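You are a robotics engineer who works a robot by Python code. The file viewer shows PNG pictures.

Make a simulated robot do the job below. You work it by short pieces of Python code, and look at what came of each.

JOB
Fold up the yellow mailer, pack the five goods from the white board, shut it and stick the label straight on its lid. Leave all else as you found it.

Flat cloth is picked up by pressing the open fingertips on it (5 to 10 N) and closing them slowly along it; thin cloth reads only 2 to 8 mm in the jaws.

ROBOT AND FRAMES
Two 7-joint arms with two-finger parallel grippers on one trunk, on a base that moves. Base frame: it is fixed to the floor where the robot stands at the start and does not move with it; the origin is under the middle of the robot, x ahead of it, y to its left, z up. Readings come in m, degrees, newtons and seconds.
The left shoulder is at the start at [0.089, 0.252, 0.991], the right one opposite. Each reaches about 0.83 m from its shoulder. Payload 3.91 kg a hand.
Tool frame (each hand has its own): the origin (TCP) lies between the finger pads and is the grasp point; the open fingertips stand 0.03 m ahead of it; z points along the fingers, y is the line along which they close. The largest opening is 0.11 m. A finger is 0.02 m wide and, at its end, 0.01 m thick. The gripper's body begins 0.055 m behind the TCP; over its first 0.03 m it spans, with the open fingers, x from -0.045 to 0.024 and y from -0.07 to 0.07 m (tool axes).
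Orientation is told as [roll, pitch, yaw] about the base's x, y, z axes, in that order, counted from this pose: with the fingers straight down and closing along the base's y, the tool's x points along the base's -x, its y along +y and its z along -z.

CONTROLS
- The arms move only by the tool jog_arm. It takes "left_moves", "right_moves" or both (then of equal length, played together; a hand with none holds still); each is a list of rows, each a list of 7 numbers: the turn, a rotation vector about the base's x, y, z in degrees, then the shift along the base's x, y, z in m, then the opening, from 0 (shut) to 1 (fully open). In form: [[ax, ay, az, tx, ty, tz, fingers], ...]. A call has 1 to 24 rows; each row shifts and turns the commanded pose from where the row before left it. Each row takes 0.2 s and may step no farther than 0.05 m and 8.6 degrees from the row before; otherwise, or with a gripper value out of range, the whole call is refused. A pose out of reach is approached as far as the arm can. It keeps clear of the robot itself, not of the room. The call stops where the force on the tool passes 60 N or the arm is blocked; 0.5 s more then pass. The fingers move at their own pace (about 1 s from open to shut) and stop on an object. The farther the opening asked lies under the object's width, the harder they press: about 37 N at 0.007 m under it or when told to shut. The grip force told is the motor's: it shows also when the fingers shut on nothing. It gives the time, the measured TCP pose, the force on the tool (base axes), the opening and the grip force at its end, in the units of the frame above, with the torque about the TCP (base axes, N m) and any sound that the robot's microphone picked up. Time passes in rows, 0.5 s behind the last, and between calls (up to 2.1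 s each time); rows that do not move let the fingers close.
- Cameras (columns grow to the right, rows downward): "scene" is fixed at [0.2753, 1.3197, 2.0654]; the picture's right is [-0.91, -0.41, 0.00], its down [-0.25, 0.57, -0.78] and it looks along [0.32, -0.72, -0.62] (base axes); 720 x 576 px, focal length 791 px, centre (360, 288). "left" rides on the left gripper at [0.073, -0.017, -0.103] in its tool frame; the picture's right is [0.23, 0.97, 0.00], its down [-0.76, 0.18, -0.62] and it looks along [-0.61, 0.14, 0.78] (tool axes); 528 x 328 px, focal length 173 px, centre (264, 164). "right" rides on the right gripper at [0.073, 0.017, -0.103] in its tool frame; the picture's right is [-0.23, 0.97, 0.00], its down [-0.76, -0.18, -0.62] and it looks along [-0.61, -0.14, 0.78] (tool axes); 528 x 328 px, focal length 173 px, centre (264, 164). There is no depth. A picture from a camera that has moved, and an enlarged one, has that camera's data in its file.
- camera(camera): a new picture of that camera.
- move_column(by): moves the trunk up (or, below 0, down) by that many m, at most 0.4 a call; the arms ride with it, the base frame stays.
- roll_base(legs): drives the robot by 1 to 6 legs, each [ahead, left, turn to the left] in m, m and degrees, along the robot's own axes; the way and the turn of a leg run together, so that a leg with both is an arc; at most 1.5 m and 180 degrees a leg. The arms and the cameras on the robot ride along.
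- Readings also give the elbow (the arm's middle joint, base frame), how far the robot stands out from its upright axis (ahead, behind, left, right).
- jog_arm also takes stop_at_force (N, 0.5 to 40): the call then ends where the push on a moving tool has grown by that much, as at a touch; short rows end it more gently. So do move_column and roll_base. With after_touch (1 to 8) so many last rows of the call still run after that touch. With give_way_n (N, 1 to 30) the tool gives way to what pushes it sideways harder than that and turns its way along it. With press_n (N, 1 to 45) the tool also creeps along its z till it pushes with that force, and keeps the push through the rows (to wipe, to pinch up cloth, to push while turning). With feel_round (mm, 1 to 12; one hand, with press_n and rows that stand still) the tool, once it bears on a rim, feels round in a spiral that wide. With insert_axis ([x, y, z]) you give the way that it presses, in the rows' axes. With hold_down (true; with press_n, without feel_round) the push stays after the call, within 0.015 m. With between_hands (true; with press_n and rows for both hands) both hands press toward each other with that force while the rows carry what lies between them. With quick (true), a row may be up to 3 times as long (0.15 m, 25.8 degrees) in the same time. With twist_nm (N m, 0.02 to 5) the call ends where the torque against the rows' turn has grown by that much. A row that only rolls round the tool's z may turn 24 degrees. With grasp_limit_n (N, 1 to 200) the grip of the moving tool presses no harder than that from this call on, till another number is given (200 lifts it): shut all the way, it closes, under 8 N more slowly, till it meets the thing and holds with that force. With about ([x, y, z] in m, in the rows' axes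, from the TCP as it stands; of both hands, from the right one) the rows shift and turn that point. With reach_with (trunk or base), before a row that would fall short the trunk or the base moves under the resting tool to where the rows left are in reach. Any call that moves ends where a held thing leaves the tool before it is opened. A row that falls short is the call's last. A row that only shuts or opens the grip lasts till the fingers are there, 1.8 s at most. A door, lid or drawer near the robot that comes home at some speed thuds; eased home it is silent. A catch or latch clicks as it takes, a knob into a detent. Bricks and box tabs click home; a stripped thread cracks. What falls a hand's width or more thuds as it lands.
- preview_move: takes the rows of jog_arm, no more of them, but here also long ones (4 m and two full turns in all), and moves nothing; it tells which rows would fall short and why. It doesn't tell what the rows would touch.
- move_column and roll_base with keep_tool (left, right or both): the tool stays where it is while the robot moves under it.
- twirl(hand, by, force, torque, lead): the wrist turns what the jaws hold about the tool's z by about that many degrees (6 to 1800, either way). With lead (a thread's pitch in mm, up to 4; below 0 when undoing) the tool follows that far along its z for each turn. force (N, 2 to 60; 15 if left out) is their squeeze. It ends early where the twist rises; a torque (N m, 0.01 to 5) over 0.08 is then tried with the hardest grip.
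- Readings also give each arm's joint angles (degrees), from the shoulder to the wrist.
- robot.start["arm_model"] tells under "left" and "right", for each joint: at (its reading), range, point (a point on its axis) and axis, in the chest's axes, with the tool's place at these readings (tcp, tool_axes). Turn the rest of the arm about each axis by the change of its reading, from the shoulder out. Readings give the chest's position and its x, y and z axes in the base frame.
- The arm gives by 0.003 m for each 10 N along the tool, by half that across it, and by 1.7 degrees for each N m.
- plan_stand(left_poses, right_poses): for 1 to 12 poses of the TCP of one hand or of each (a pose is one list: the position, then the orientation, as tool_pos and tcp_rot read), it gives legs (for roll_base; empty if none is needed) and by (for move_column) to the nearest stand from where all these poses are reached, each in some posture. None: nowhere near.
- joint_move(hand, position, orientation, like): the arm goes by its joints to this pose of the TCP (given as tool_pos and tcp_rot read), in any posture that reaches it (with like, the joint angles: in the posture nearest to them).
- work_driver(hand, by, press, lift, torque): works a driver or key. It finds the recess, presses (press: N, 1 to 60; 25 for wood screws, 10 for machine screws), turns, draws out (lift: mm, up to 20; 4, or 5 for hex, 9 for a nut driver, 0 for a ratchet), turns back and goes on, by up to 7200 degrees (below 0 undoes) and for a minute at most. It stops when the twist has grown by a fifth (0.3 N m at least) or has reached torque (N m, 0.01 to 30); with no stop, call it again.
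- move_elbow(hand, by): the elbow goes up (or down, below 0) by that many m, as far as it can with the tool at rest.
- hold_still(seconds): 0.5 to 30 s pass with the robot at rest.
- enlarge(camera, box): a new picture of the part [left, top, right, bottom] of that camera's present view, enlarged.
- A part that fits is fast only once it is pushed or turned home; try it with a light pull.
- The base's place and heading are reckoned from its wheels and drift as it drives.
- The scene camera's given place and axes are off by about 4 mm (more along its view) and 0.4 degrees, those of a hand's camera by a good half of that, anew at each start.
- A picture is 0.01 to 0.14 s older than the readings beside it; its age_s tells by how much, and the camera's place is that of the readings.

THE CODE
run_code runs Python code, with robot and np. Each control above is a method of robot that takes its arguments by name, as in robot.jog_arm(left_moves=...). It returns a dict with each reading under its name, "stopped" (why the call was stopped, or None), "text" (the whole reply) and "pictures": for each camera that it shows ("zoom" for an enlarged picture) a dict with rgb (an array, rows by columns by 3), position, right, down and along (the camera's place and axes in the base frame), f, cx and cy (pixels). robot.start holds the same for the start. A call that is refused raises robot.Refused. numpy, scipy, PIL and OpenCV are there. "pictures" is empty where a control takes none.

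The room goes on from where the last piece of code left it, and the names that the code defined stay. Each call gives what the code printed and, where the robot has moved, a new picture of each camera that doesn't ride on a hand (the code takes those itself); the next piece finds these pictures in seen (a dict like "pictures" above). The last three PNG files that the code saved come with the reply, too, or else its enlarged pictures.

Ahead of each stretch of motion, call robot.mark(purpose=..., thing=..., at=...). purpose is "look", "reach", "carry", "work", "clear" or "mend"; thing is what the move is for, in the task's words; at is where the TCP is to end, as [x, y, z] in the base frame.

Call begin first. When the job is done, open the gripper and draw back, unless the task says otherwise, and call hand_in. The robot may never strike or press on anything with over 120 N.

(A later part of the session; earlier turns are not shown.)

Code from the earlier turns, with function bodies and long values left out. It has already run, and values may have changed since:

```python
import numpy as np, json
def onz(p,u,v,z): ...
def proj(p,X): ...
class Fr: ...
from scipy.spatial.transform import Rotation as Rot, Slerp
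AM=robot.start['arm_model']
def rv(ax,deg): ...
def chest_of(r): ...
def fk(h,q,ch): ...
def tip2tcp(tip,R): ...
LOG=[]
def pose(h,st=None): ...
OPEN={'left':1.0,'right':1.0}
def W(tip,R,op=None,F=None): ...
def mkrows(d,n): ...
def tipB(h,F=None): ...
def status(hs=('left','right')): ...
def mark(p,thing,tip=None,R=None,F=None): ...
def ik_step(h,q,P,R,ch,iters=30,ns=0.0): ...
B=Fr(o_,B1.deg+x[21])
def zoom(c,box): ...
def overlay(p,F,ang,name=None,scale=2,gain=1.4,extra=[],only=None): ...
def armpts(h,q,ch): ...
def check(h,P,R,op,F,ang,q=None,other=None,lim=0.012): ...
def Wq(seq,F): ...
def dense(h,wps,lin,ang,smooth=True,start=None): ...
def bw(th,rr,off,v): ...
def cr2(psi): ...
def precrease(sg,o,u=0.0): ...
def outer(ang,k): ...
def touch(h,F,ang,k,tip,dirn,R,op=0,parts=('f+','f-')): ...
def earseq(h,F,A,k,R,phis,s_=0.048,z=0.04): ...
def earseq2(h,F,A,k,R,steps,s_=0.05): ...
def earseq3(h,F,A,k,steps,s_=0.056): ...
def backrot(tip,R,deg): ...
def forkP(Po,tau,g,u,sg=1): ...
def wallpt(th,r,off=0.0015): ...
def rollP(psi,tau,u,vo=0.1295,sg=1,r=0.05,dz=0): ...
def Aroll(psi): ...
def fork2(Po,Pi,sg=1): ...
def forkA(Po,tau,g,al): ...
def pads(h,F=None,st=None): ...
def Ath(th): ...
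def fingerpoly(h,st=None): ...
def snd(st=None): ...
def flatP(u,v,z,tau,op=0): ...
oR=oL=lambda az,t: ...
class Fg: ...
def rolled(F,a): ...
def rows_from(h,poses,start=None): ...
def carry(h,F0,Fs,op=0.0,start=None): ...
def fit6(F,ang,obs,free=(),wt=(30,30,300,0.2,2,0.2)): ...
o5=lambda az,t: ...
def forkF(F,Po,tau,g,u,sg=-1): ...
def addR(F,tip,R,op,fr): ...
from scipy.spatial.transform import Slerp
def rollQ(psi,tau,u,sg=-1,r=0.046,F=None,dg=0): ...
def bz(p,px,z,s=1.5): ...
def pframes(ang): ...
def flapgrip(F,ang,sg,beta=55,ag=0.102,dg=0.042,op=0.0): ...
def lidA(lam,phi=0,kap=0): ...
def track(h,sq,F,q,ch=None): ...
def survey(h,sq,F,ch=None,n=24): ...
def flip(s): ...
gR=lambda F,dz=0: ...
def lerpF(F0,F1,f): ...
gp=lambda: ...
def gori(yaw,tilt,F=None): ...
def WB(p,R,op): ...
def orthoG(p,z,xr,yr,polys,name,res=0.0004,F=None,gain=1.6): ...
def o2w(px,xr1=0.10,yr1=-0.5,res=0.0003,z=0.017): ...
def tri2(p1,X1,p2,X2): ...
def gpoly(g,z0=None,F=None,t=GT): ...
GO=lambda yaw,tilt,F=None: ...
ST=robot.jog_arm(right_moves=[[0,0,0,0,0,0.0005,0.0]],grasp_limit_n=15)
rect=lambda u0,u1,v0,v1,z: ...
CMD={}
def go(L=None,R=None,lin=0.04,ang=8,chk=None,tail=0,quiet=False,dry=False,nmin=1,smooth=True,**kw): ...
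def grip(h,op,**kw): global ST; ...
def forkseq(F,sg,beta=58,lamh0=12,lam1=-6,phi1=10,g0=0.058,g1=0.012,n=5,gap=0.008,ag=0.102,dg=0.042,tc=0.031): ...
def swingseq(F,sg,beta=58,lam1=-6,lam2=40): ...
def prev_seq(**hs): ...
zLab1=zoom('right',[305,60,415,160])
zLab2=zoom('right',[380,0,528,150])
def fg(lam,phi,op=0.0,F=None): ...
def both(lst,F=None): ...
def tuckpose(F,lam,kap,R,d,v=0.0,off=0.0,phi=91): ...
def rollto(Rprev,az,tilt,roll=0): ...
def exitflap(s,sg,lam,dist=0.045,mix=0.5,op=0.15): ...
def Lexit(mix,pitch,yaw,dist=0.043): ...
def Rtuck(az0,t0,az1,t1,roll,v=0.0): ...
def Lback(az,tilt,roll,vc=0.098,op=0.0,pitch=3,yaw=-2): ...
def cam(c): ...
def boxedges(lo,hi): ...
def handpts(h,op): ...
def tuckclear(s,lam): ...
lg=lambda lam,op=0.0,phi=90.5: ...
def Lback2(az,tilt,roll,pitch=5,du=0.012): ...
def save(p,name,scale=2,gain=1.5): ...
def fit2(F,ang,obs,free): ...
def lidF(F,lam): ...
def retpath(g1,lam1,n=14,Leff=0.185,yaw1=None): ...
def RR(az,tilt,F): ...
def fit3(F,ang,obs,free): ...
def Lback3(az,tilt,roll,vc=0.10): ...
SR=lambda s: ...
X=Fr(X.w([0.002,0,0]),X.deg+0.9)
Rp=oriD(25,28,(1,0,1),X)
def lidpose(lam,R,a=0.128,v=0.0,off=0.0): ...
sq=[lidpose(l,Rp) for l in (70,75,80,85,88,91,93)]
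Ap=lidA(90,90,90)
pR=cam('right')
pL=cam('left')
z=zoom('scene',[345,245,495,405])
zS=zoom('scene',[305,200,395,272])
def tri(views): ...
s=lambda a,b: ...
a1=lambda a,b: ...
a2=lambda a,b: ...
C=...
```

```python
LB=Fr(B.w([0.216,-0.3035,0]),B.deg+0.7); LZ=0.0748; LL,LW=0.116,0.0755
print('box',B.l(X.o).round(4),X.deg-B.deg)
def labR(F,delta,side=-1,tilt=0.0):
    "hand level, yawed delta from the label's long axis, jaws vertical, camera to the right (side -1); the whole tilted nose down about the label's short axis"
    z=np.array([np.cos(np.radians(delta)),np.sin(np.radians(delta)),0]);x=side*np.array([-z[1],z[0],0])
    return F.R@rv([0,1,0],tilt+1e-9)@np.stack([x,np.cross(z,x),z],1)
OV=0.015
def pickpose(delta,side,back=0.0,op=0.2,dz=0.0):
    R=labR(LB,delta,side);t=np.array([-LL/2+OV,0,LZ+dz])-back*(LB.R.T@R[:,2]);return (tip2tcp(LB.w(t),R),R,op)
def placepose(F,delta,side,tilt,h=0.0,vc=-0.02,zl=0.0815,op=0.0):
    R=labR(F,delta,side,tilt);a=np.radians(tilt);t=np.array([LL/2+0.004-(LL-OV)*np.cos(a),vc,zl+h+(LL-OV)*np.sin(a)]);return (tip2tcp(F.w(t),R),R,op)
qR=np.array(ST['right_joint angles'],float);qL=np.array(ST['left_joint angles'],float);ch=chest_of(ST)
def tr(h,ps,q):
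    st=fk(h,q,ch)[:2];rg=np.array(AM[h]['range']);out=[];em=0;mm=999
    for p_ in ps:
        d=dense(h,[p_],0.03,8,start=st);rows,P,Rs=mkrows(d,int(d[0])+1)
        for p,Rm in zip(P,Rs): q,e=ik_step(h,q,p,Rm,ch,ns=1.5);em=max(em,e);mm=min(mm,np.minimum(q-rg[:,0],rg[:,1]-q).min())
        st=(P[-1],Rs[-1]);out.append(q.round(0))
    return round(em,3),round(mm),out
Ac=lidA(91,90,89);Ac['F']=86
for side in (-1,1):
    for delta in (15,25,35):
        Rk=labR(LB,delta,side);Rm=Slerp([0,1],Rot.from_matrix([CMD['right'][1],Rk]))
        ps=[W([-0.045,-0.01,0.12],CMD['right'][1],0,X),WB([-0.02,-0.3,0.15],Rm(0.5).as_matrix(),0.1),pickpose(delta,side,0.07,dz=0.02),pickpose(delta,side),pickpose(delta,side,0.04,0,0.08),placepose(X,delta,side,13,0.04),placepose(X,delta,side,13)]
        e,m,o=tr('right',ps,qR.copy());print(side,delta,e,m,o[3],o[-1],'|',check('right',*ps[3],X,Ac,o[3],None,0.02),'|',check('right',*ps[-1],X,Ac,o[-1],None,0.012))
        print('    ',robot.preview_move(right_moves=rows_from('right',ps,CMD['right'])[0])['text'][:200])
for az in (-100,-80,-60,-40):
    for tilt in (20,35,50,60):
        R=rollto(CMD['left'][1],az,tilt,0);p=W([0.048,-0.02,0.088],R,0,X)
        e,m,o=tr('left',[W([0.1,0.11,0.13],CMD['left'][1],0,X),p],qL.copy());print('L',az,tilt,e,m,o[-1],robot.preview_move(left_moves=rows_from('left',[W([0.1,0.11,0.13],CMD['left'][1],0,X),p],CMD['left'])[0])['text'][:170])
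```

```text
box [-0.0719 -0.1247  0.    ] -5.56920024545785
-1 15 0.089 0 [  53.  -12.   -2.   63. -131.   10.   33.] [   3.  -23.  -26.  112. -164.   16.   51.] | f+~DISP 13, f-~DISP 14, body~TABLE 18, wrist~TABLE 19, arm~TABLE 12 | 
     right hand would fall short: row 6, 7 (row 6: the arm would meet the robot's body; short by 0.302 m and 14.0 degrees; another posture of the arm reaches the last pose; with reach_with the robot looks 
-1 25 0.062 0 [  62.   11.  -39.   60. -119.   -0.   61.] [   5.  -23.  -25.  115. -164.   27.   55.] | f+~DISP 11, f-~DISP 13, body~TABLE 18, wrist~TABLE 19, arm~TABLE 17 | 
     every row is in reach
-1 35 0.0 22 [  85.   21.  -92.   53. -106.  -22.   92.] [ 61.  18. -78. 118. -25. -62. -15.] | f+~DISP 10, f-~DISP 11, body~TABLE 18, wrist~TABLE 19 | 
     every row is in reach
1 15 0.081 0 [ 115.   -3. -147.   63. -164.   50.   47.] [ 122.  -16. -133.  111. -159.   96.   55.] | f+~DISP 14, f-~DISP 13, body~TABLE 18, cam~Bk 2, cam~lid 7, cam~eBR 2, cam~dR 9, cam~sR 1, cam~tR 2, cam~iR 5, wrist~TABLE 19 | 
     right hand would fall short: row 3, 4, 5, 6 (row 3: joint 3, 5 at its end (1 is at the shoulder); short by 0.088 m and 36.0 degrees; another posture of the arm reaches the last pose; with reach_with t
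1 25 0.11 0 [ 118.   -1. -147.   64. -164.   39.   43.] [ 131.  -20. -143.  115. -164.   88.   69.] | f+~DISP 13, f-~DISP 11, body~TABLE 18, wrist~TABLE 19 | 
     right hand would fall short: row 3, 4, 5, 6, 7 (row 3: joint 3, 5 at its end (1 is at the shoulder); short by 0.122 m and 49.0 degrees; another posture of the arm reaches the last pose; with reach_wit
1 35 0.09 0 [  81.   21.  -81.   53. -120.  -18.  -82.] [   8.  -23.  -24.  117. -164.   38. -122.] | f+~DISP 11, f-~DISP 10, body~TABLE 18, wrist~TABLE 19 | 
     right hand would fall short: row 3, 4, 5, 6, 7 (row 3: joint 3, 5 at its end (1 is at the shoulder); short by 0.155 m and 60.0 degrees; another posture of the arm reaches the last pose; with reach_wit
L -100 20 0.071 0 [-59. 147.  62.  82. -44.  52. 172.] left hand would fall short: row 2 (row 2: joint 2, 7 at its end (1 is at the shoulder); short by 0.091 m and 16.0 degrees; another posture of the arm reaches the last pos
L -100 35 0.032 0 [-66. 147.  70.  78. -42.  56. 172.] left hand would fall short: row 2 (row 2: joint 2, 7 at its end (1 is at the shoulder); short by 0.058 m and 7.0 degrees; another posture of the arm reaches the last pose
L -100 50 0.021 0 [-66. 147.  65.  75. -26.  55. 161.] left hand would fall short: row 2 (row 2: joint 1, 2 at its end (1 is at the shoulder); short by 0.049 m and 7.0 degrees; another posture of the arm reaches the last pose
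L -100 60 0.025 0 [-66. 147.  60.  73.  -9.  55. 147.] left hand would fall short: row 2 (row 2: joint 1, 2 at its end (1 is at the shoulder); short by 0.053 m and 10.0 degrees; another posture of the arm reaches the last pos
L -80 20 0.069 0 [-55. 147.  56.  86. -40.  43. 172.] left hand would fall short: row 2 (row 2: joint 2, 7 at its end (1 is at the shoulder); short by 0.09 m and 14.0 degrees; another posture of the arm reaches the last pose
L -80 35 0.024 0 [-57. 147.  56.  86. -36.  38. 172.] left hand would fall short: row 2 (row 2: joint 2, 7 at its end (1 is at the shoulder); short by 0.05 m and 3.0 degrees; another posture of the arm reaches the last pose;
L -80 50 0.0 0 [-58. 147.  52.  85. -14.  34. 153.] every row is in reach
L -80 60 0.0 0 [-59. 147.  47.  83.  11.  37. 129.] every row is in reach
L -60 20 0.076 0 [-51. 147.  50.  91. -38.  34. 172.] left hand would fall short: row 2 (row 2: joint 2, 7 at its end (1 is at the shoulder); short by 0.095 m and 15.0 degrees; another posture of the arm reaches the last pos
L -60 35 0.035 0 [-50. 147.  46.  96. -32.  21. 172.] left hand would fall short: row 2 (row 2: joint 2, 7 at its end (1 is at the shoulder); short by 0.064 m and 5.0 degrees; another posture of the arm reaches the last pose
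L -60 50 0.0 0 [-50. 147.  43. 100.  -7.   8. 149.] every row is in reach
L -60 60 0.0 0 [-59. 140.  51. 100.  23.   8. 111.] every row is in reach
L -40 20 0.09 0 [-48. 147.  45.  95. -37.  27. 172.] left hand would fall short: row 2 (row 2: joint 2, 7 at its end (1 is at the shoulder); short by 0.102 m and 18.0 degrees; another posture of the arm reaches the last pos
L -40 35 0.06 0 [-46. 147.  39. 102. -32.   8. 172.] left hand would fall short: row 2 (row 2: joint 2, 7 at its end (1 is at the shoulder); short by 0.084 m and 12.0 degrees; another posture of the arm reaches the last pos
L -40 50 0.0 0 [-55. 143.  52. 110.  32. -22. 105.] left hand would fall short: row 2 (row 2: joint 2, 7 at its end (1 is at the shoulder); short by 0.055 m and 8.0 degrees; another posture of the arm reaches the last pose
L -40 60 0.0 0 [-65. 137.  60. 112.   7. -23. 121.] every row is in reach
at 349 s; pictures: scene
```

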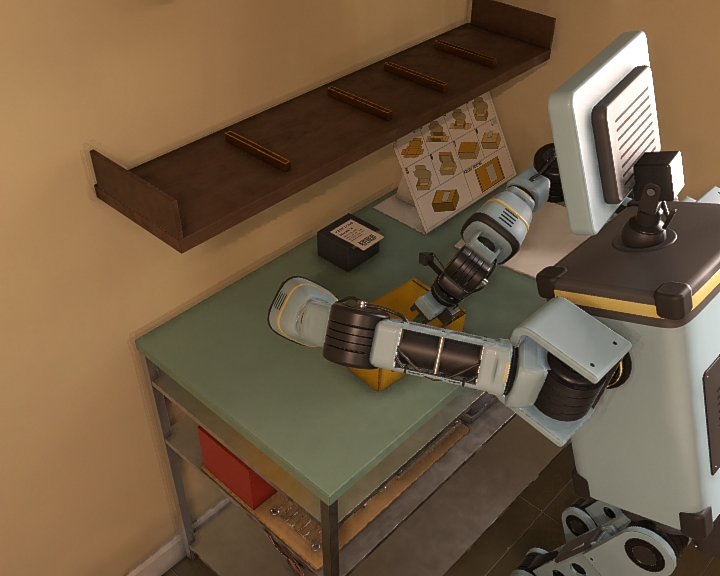

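```python
DEL=35; OV=0.0135; OPL=0.024/0.11
Rk=labR(LB,DEL,-1);Rm=Slerp([0,1],Rot.from_matrix([CMD['right'][1],Rk]))
wR=[W([-0.047,-0.003,0.11],CMD['right'][1],0,X),WB([-0.09,-0.2,0.15],Rm(0.25).as_matrix(),0.1),WB([0.0,-0.33,0.15],Rm(0.65).as_matrix(),OPL),pickpose(DEL,-1,0.085,OPL,0.022),pickpose(DEL,-1,0.05,OPL,0.0)]
RLp=rollto(CMD['left'][1],-75,52,0); print((X.R.T@RLp).round(2))
tl=tipB('left',X)
wL=[W([tl[0]+0.014,tl[1]+0.006,tl[2]+0.008],CMD['left'][1],0,X),W([0.112,0.11,0.11],CMD['left'][1],0,X),W([0.075,0.065,0.15],RLp,0,X)]
pl=go(L=wL,R=wR,lin=0.035,chk=Ac,dry=True)
print(robot.preview_move(right_moves=rows_from('right',wR+[pickpose(DEL,-1),pickpose(DEL,-1,0.03,0,0.03),pickpose(DEL,-1,0.10,0,0.08),placepose(X,DEL,-1,10,0.04),placepose(X,DEL,-1,10)],CMD['right'])[0])['text'])
print(tr('right',wR+[pickpose(DEL,-1)],qR.copy()))
print(len(pl['right'][0]))
```

```text
[[-0.89  0.42  0.2 ]
 [ 0.12  0.64 -0.76]
 [-0.45 -0.65 -0.62]]
1 left [0.106 0.101 0.066] f+~Bk 10, f+~lid 9, f+~eBL 10, f+~dL 11, f+~sL 11, f-~Bk 8, f-~lid 7, f-~eBL 10, f-~dL 9, f-~sL 11
every row is in reach
NOT RUN
every row is in reach
(np.float64(0.0), 24, [array([ 116.,    3., -100.,  100., -115.,   75.,  102.]), array([ 108.,   26.,  -91.,  117., -129.,   67.,  109.]), array([  69.,   46.,  -56.,  113., -137.,   37.,   96.]), array([ 68.,  37., -64.,  81., -99.,  -8.,  67.]), array([  78.,   31.,  -81.,   70., -102.,  -17.,   79.]), array([  85.,   22.,  -92.,   54., -105.,  -22.,   91.])])
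14
at 349 s; pictures: scene
```

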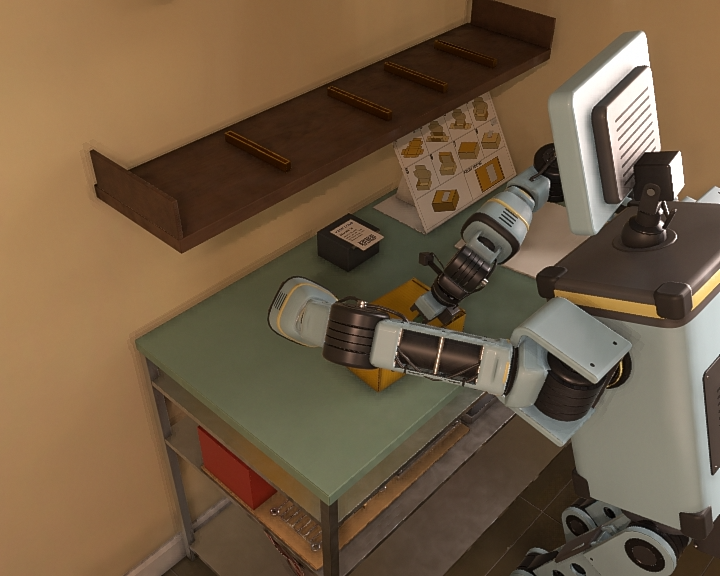

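```python
wR=wR[:2]+[WB([0.0,-0.33,0.16],Rm(0.65).as_matrix(),OPL),pickpose(DEL,-1,0.085,OPL,0.04)]
robot.mark(purpose='reach',thing='label',at=[float(v) for v in pickpose(DEL,-1)[0]])
go(L=wL,R=wR,lin=0.035)
q=np.array(ST['right_joint angles'],float); ap=B.l(armpts('right',q,chest_of(ST))); print('forearm low over table',ap[ap[:,0]>-0.26][:,2].min().round(3))
labpoly=lambda F,z: F.w(np.array([[-LL/2,LW/2,z],[LL/2,LW/2,z],[LL/2,-LW/2,z],[-LL/2,-LW/2,z]]))
pR=cam('right'); overlay(pR,X,None,'r.png',scale=2,gain=1.4,extra=[labpoly(LB,LZ)])
pL=cam('left'); overlay(pL,X,Ac,'l.png',scale=2,gain=1.4,only=['lid','F','Bk'])
z=zoom('scene',[305,200,505,405]); overlay(z,X,Ac,'z.png',scale=1.4,gain=1.3,only=['lid'])
```

```text
every row is in reach
left tip [ 0.0069 -0.0667  0.1504] az -80 tilt 51.9 F [ 0.3 -0.1 -0.7] M [0.02 0.02 0.01] w 0.0001 gf 28.6 q [-53. 139.  52.  80. -14.  44. 151.] elb [-0.28  0.23  0.4 ]
right tip [ 0.1023 -0.3567  0.1158] az 36 tilt 90.0 F [-0.5 -0.8  0.2] M [-0.01 -0.03  0.01] w 0.0238 gf 0.1 q [  62.   35.  -54.   83. -157.   -1.  119.] elb [-0.34 -0.65  0.14]
t 352.1 stopped None ["left joints allow a turn about the tool's z of: [330.0, -30.0]", "right joints allow a turn about the tool's z of: [360.0, -290.0]"]
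forearm low over table 0.053
at 352 s; pictures: scene, r.png, l.png, z.png
```

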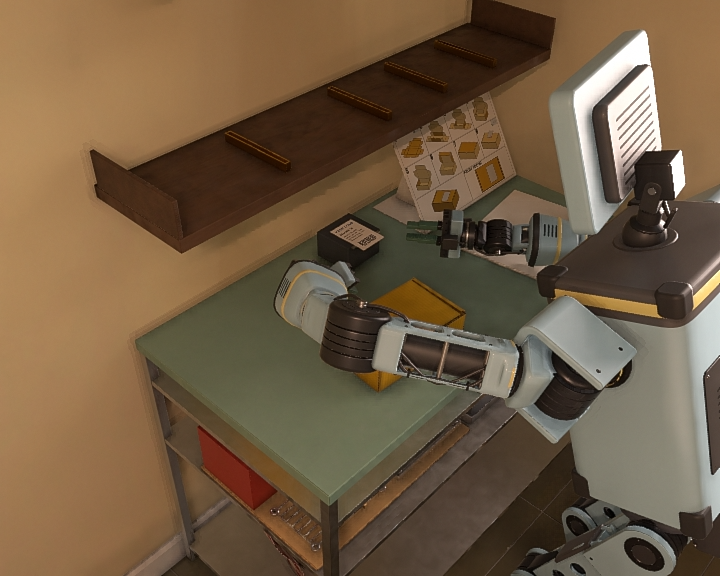

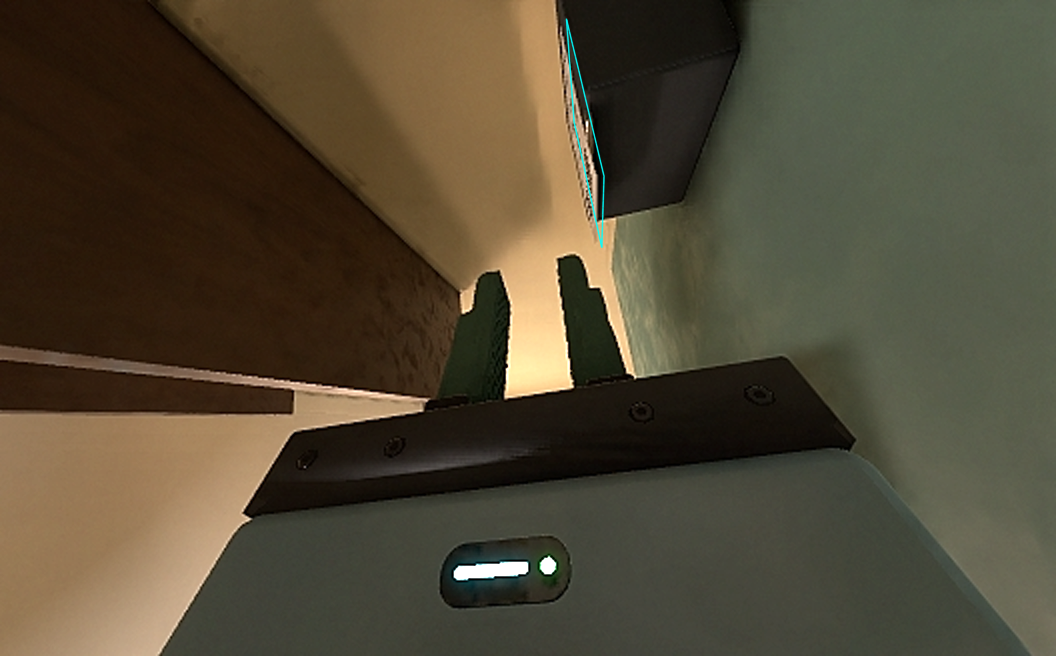

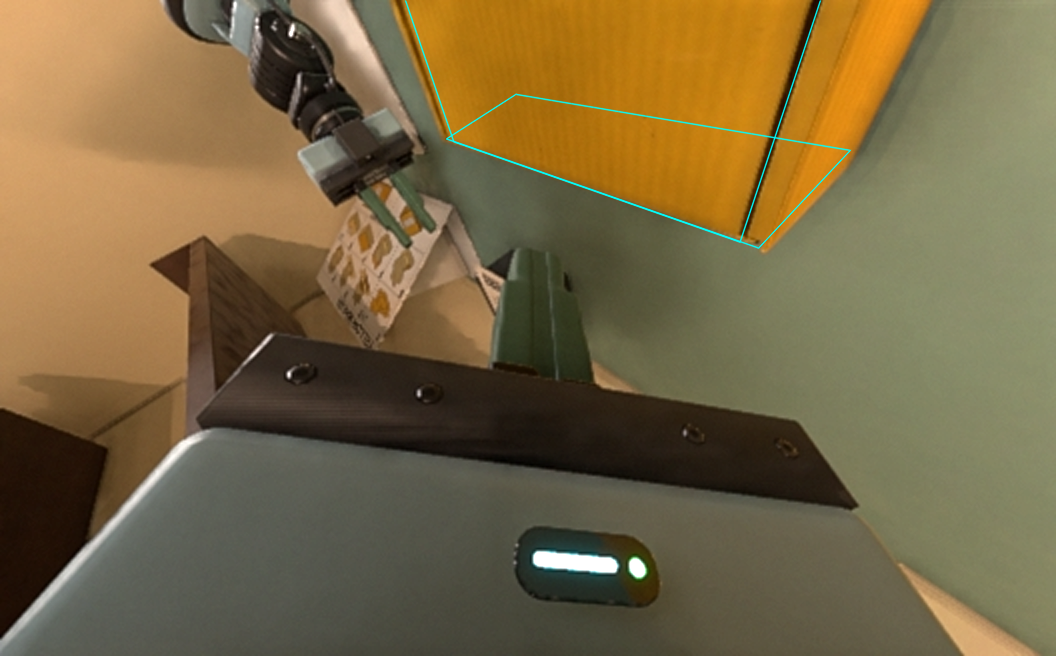

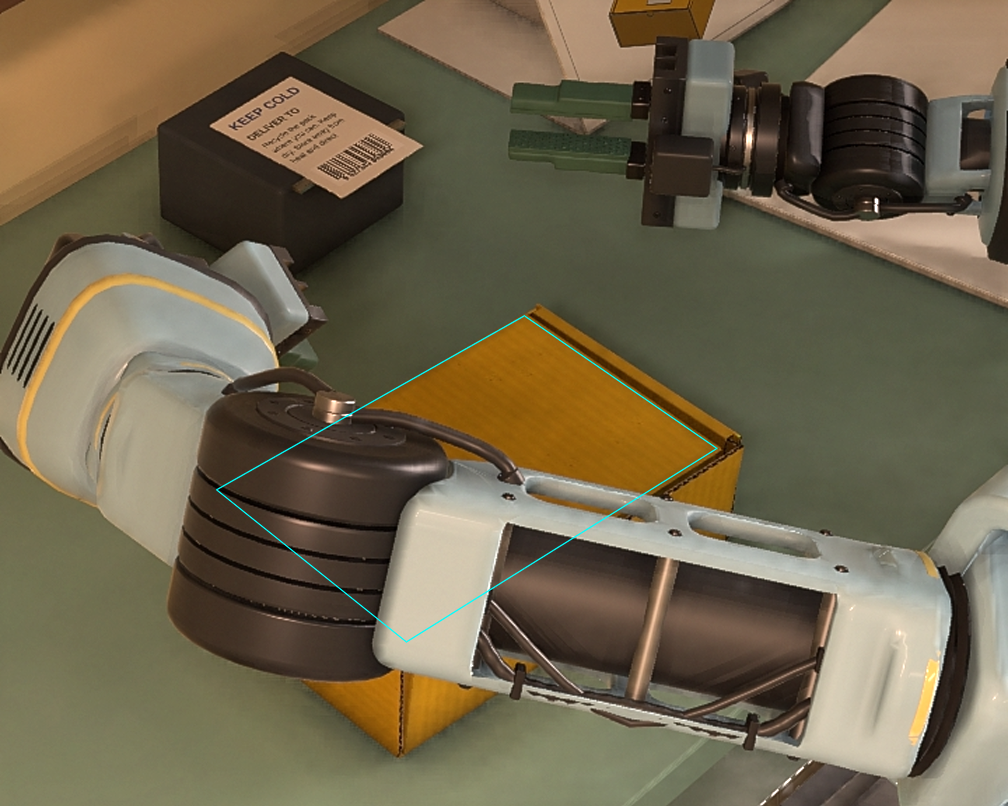

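```python
LZ=0.0765
wR=[pickpose(DEL,-1,0.055,OPL,0.008),pickpose(DEL,-1,0.032,OPL,0.0)]
pl=go(R=wR,lin=0.02,chk=Ac,dry=True)
go(R=wR,lin=0.02,stop_at_force=None) if False else None
q=np.array(ST['right_joint angles'],float)
for p_ in wR+[pickpose(DEL,-1)]:
    q,e=ik_step('right',q,p_[0],p_[1],chest_of(ST)); ap=B.l(armpts('right',q,chest_of(ST))); m=ap[:,0]>-0.255; i=ap[m][:,2].argmin(); print(q.round(0),ap[m][i].round(3),B.l(fk('right',q,chest_of(ST))[2][3]).round(3))
```

```text
every row is in reach
NOT RUN
[  64.   28.  -56.   72. -158.   -6.  118.] [-0.13  -0.507  0.03 ] [-0.32  -0.61   0.131]
[  68.   24.  -59.   64. -158.   -9.  119.] [-0.115 -0.493  0.026] [-0.303 -0.588  0.137]
[  73.   19.  -62.   54. -158.  -13.  121.] [-0.093 -0.471  0.03 ] [-0.28  -0.557  0.151]
at 352 s; pictures: scene
```

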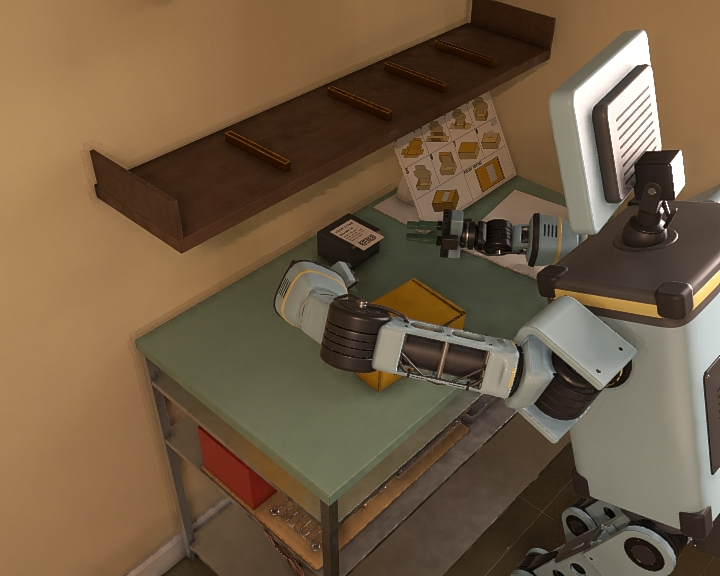

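```python
go(R=wR,lin=0.02)
pR=cam('right'); zr=zoom('right',[215,50,325,170]); overlay(zr,X,None,'r.png',scale=2,gain=2.2,extra=[labpoly(LB,LZ)]); save(zr,'r0.png',2,2.4)
z=zoom('scene',[325,205,445,275]); save(z,'z.png',1.4)
print(tipB('right',LB),(LB.R.T@pose('right')[1]).round(3))
```

```text
every row is in reach
left tip [ 0.007  -0.0665  0.1506] az -80 tilt 51.9 F [-0.   0.1  0.2] M [-0.01 -0.    0.01] w 0.0001 gf 29.4 q [-53. 139.  52.  81. -14.  44. 151.] elb [-0.28  0.23  0.4 ]
right tip [ 0.1437 -0.3231  0.0769] az 36 tilt 90.1 F [-0.2 -0.2 -0.5] M [ 0.   -0.01 -0.03] w 0.0238 gf 0.0 q [  70.   26.  -64.   64. -141.  -10.  106.] elb [-0.3  -0.59  0.14]
t 353.4 stopped None ["right joints allow a turn about the tool's z of: [90.0, -290.0]"]
[-0.0726 -0.0187  0.0769] [[ 0.577  0.     0.817]
 [-0.817  0.002  0.577]
 [-0.002 -1.     0.002]]
at 353 s; pictures: scene, r.png, r0.png, z.png
```

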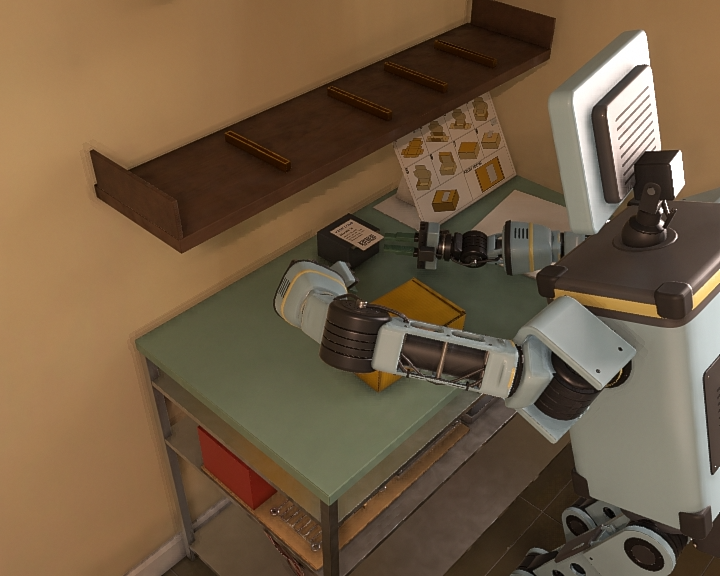

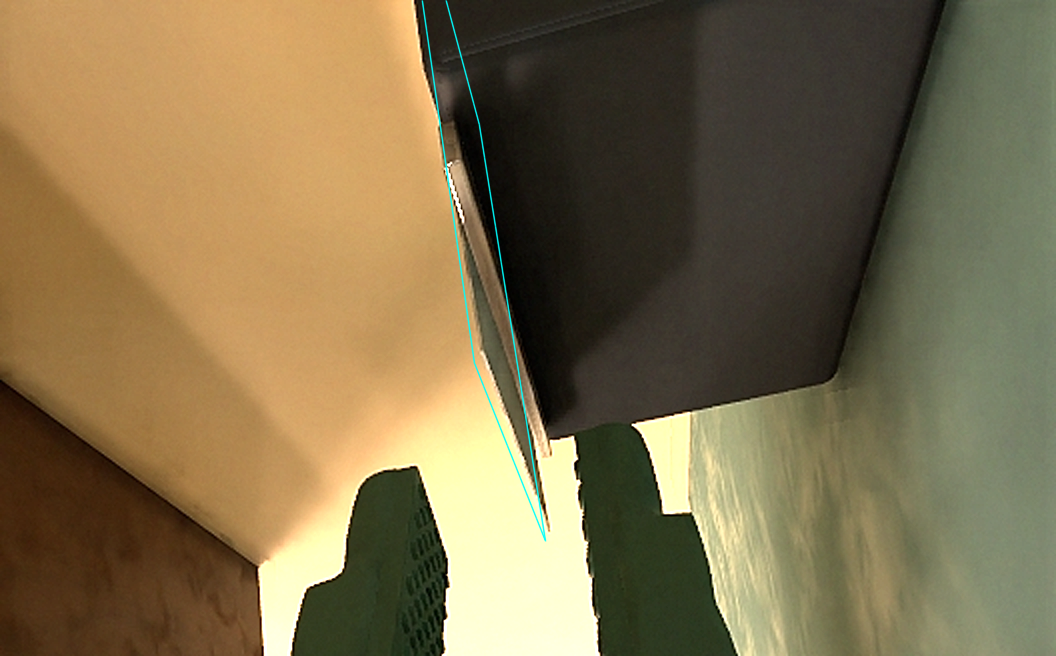

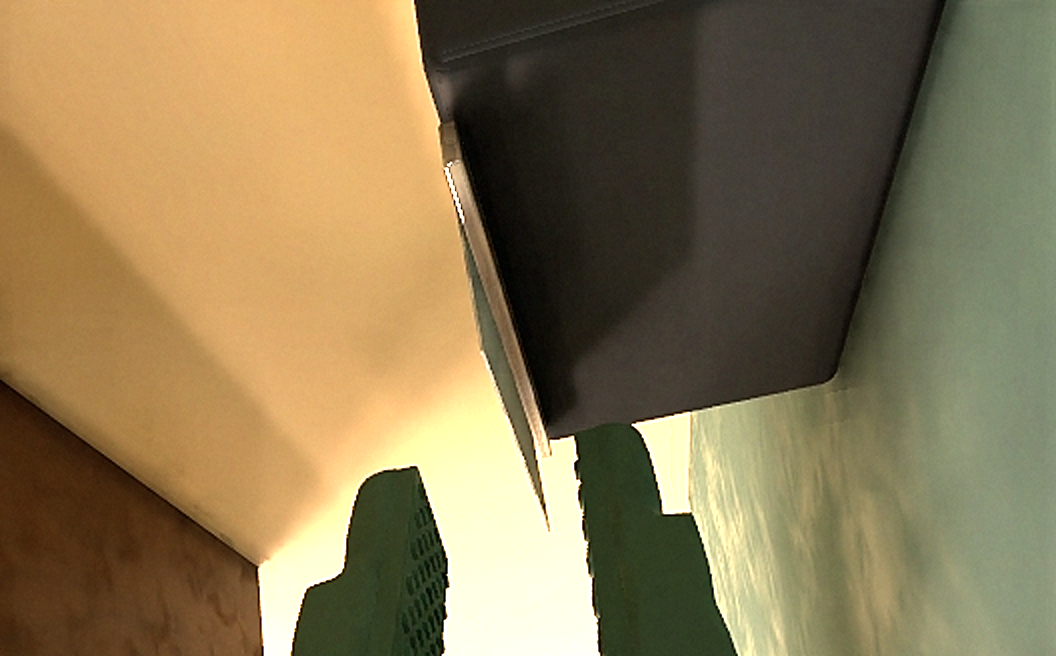

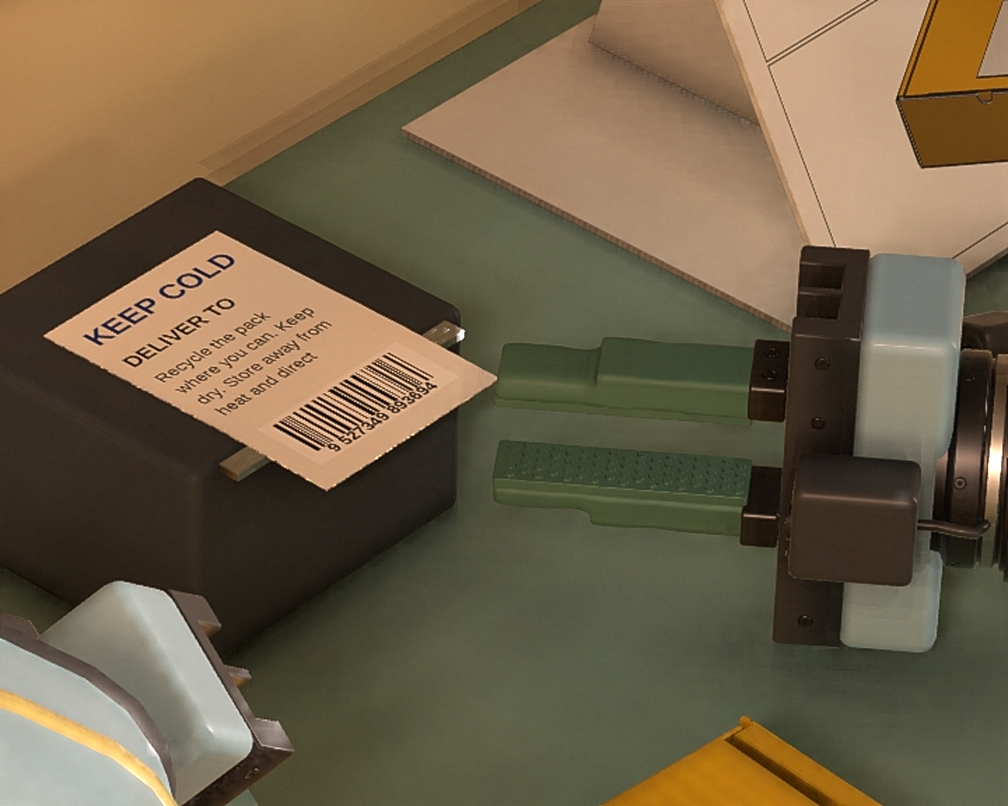

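```python
P,R=pose('right')
for y in (-0.0119,0.0119):
    print([np.round(proj(zr,P+R@np.array([x,y,0.03]))*2) for x in (0.01,-0.01)])
s=lambda a,b:(z,(a/1.4,b/1.4))
print('NR',tri([(zr,(241,175.5)),s(497,378)]),tri([(zr,(241,175.5)),a2(579,570)]))
print('NL',tri([(zr,(274.5,265)),s(327,490)]),tri([(zr,(274.5,265)),a2(498,317),a1(253,248)]))
print('scene proj of pad corners',[np.round(proj(z,P+R@np.array([x,y,0.03]))*1.4) for y in (0.0119,-0.0219) for x in (0.01,-0.01)])
```

```text
[array([420., 465.]), array([453., 567.])]
[array([570., 434.]), array([592., 541.])]
NR (array([ 0.1616, -0.3403,  0.0759]), [np.float64(0.6), np.float64(0.6)]) (array([ 0.1589, -0.3417,  0.0745]), [np.float64(1.4), np.float64(1.4)])
NL (array([ 0.1605, -0.2653,  0.0756]), [np.float64(0.2), np.float64(0.2)]) (array([ 0.158 , -0.2668,  0.0745]), [np.float64(1.8), np.float64(2.3), np.float64(0.8)])
scene proj of pad corners [array([506., 439.]), array([499., 479.]), array([509., 345.]), array([502., 384.])]
at 353 s; pictures: none, as the robot has not moved
```

```python
LB=Fr(B.w([0.2175,-0.3035,0]),B.deg+0.6); LZ=0.0750
go(R=[pickpose(DEL,-1,0.015,0.17),pickpose(DEL,-1,0.0,0.12)],lin=0.01,tail=1,grasp_limit_n=25)
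z0=zoom('scene',[325,205,445,275]); save(z0,'z0.png',1.4)
if not ST['stopped'] and np.linalg.norm(ST['right_contact_force'])<3:
    ST=robot.jog_arm(right_moves=[[0,0,0,0,0,0,0.0]]*3); LOG.append(ST); OPEN['right']=0.0; status(('right',))
zr=zoom('right',[215,50,325,170]); save(zr,'r0.png',2,2.4)
z=zoom('scene',[325,205,445,275]); save(z,'z.png',1.4); print(tipB('right',LB),(LB.R.T@pose('right')[1]).round(3)); GRASP=pose('right')
```

```text
every row is in reach
left tip [ 0.0068 -0.0667  0.1505] az -80 tilt 51.9 F [-0.2 -0.2  0. ] M [ 0.   -0.01  0.02] w 0.0001 gf 29.0 q [-53. 139.  52.  81. -14.  44. 151.] elb [-0.28  0.23  0.4 ]
right tip [ 0.1697 -0.3038  0.0761] az 36 tilt 90.1 F [ 0.4 -0.2  0.2] M [ 0.01 -0.02 -0.01] w 0.0133 gf 0.1 q [  75.   20.  -69.   53. -141.  -14.  110.] elb [-0.28 -0.56  0.16]
t 354.8 stopped None ["right joints allow a turn about the tool's z of: [80.0, -290.0]"]
right tip [ 0.171  -0.3041  0.0763] az 36 tilt 90.3 F [ 0.3 -0.2  1.8] M [ 0.   -0.13 -0.08] w 0.0006 gf 10.3 q [  75.   20.  -69.   53. -141.  -15.  109.] elb [-0.28 -0.56  0.16]
t 355.7 stopped None ["right joints allow a turn about the tool's z of: [80.0, -290.0]"]
[-0.0465 -0.0001  0.0763] [[ 0.575  0.005  0.818]
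 [-0.818  0.002  0.575]
 [ 0.002 -1.     0.005]]
at 356 s; pictures: scene, z0.png, r0.png, z.png
```

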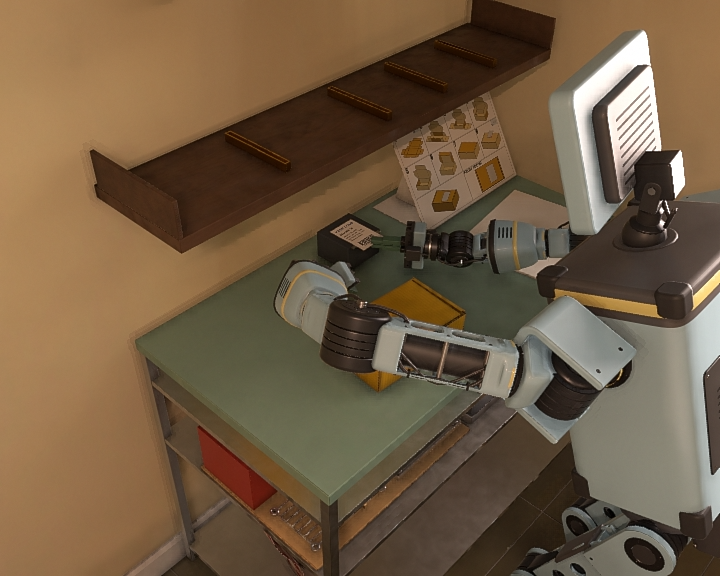

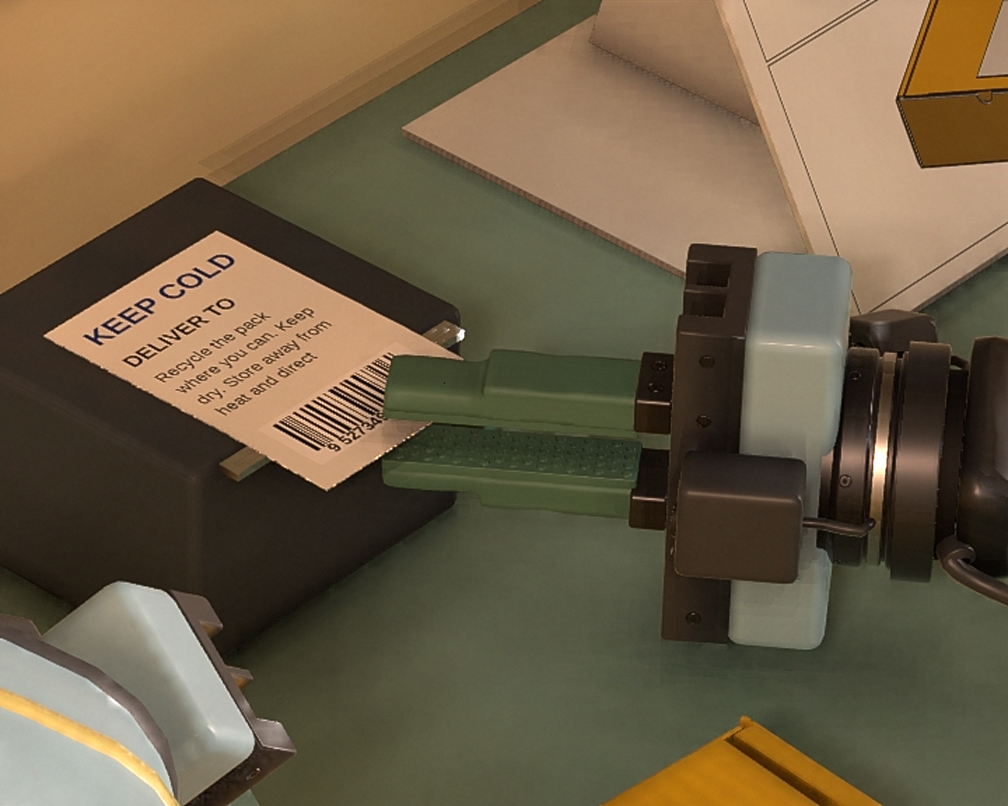

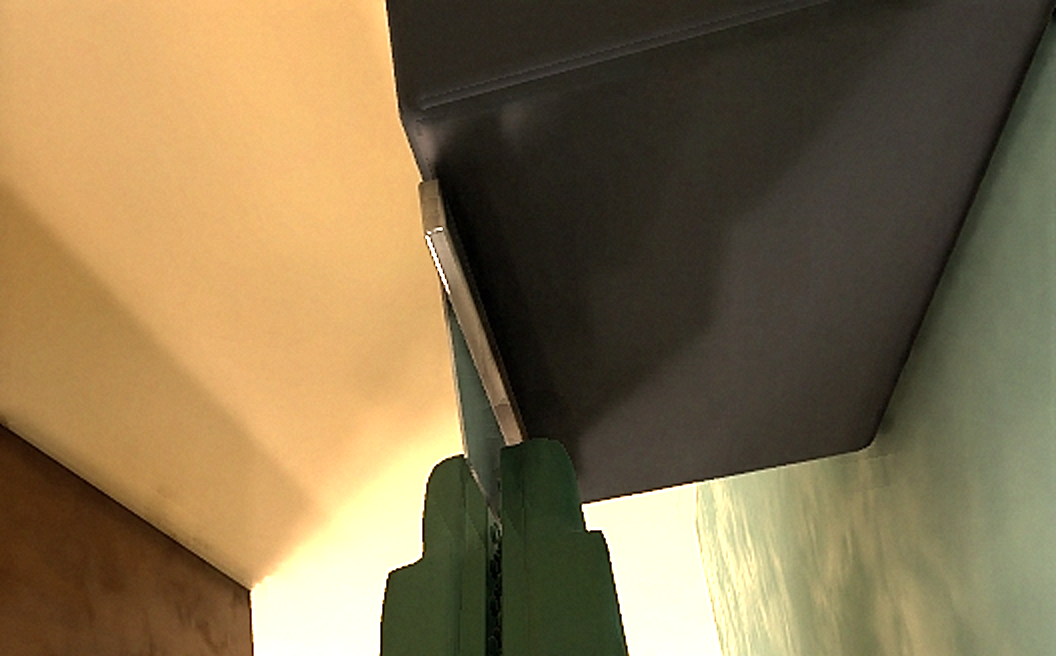

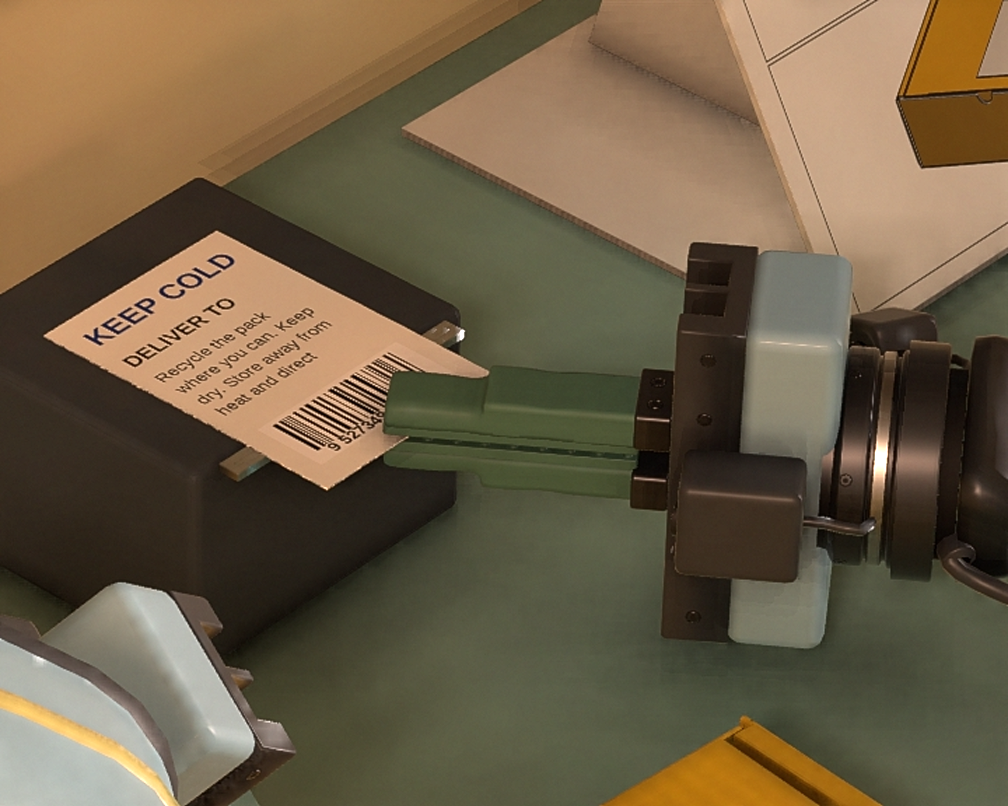

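```python
P0_,R0_=CMD['right']
ws=[(P0_+LB.R@np.array([-0.004,0,0.006]),R0_,0.0),(P0_+LB.R@np.array([-0.014,0,0.018]),R0_,0.0),(P0_+LB.R@np.array([-0.025,0,0.032]),R0_,0.0)]
robot.mark(purpose='carry',thing='label',at=[float(v) for v in placepose(X,DEL,-1,10)[0]])
go(R=ws,lin=0.005,stop_at_force=12)
pR=cam('right'); zr=zoom('right',[190,0,350,180]); save(zr,'r0.png',2,2.0)
z=zoom('scene',[315,190,445,275]); save(z,'z.png',1.4); print(tipB('right',LB))
pL=cam('left'); zl=zoom('left',[170,70,300,180]); save(zl,'l.png',2,1.6)
```

```text
every row is in reach
left tip [ 0.0068 -0.0666  0.1504] az -80 tilt 51.9 F [-0.1  0.4  0.3] M [ 0.01  0.01 -0.01] w 0.0001 gf 28.8 q [-53. 139.  52.  81. -14.  44. 151.] elb [-0.28  0.23  0.4 ]
right tip [ 0.1466 -0.3051  0.1075] az 36 tilt 90.2 F [0.1 0.6 0.1] M [-0.01 -0.   -0.01] w 0.0006 gf 10.8 q [  70.   24.  -59.   68. -140.   -4.  102.] elb [-0.3  -0.59  0.15]
t 357.9 stopped None ["right joints allow a turn about the tool's z of: [100.0, -290.0]"]
[-0.0709 -0.0008  0.1075]
at 358 s; pictures: scene, r0.png, z.png, l.png
```

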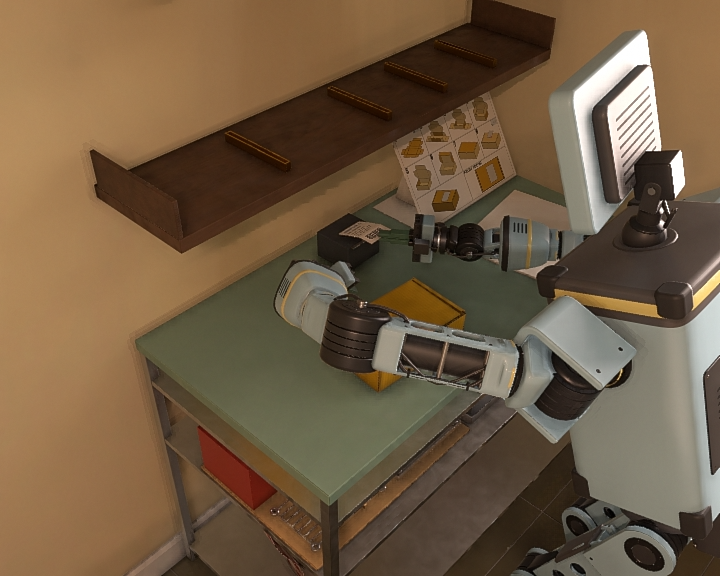

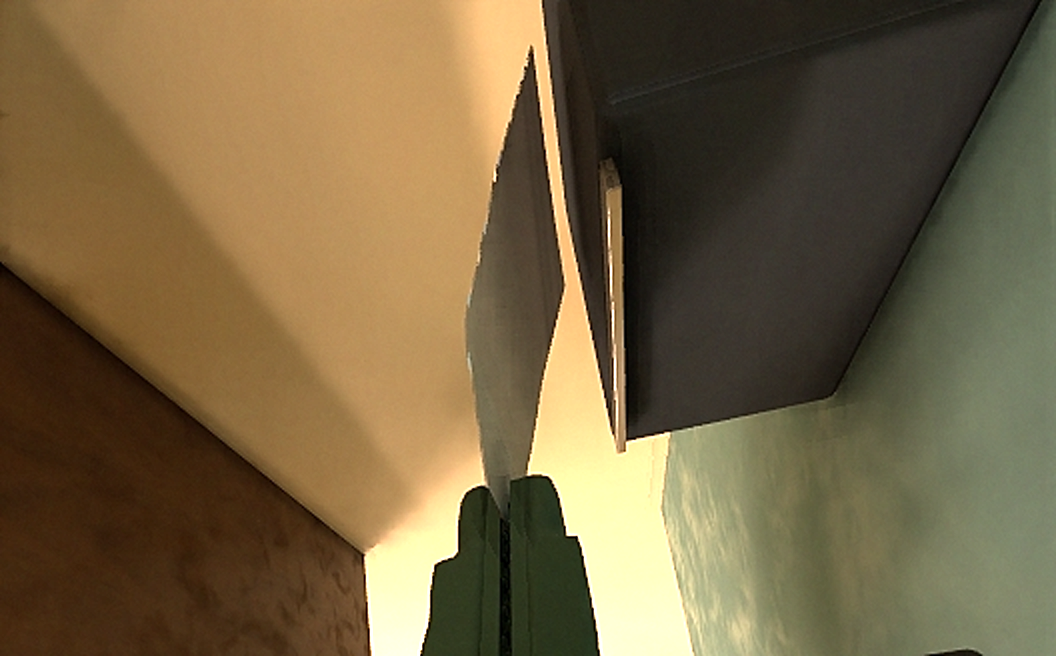

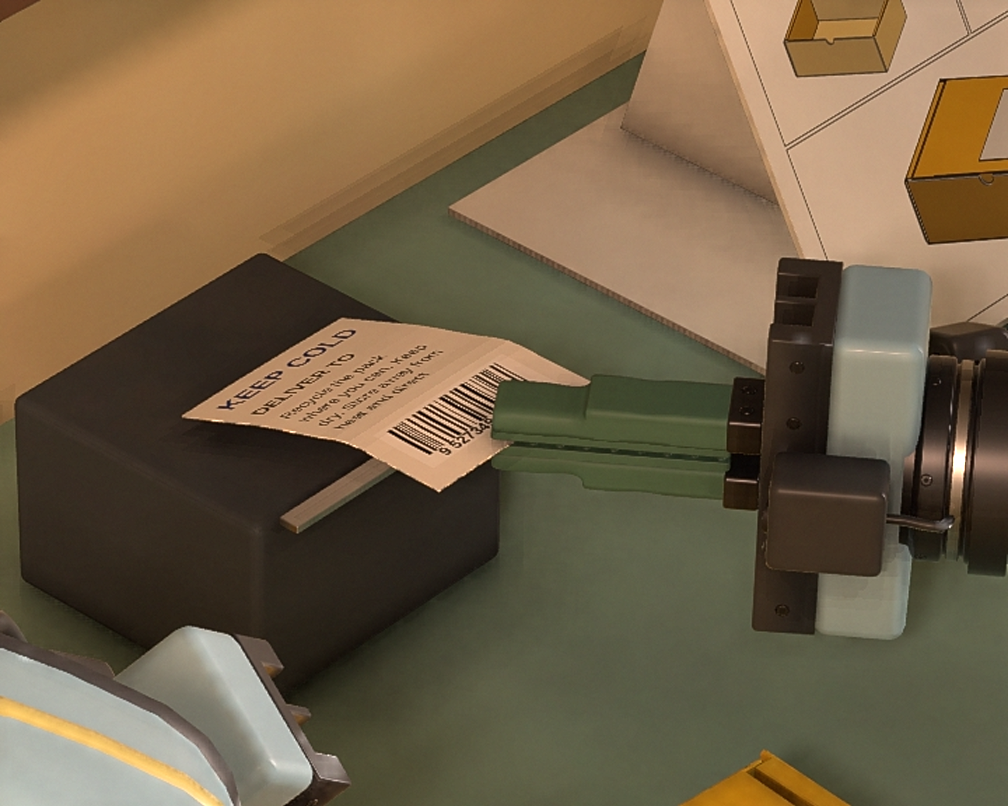

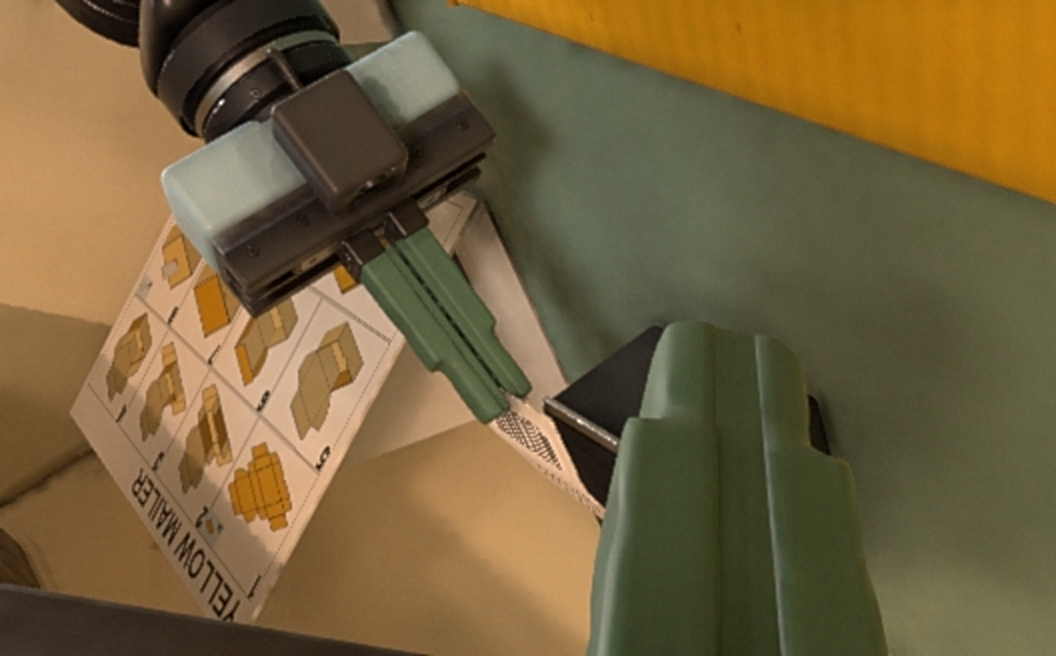

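```python
s=lambda a,b:(z,(a/1.4,b/1.4)); r=lambda a,b:(zr,(a/2,b/2))
t=tipB('right',LB)
for n_,v in (('FL',[s(183,416),r(564,287)]),('FR',[s(344,318),r(531,47)]),('kinkR',[s(508,339),r(467,315)])):
    p,e=tri(v); print(n_,(LB.l(B.w(p))-t).round(4),e)
for n_,uv in (('NL',(441,492)),('kinkL',(358,449))):
    print(n_,(LB.l(onz(z,uv[0]/1.4,uv[1]/1.4,B.o[2]+t[2]))-t).round(4))
# scene-camera bias at the fingertip
P,R=pose('right'); print([np.round(proj(z,P+R@np.array([x,y,0.03]))*1.4) for y in (0.0,-0.01) for x in (0.01,-0.01)])
# box edges
pL=cam('left'); orthoG(pL,0.081,(-0.1,0.12),(-0.15,0.15),[rect(-0.0775,0.083,-0.128,0.128,0.081)],'o1.png',res=0.0003,F=X,gain=1.5)
zs=zoom('scene',[345,265,485,400]); orthoG(zs,0.081,(-0.11,0.11),(-0.15,0.15),[rect(-0.0775,0.083,-0.128,0.128,0.081)],'o2.png',res=0.0003,F=X,gain=1.5)
```

```text
FL [ 0.0991  0.04   -0.0241] [np.float64(0.5), np.float64(0.5)]
FR [ 0.099  -0.0357 -0.024 ] [np.float64(0.6), np.float64(0.6)]
kinkR [ 0.0293 -0.0373 -0.0011] [np.float64(0.6), np.float64(0.6)]
NL [-0.0114  0.0398  0.    ]
kinkL [0.0229 0.0402 0.    ]
[array([503., 405.]), array([495., 441.]), array([503., 379.]), array([496., 415.])]
at 358 s; pictures: o1.png, o2.png
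```

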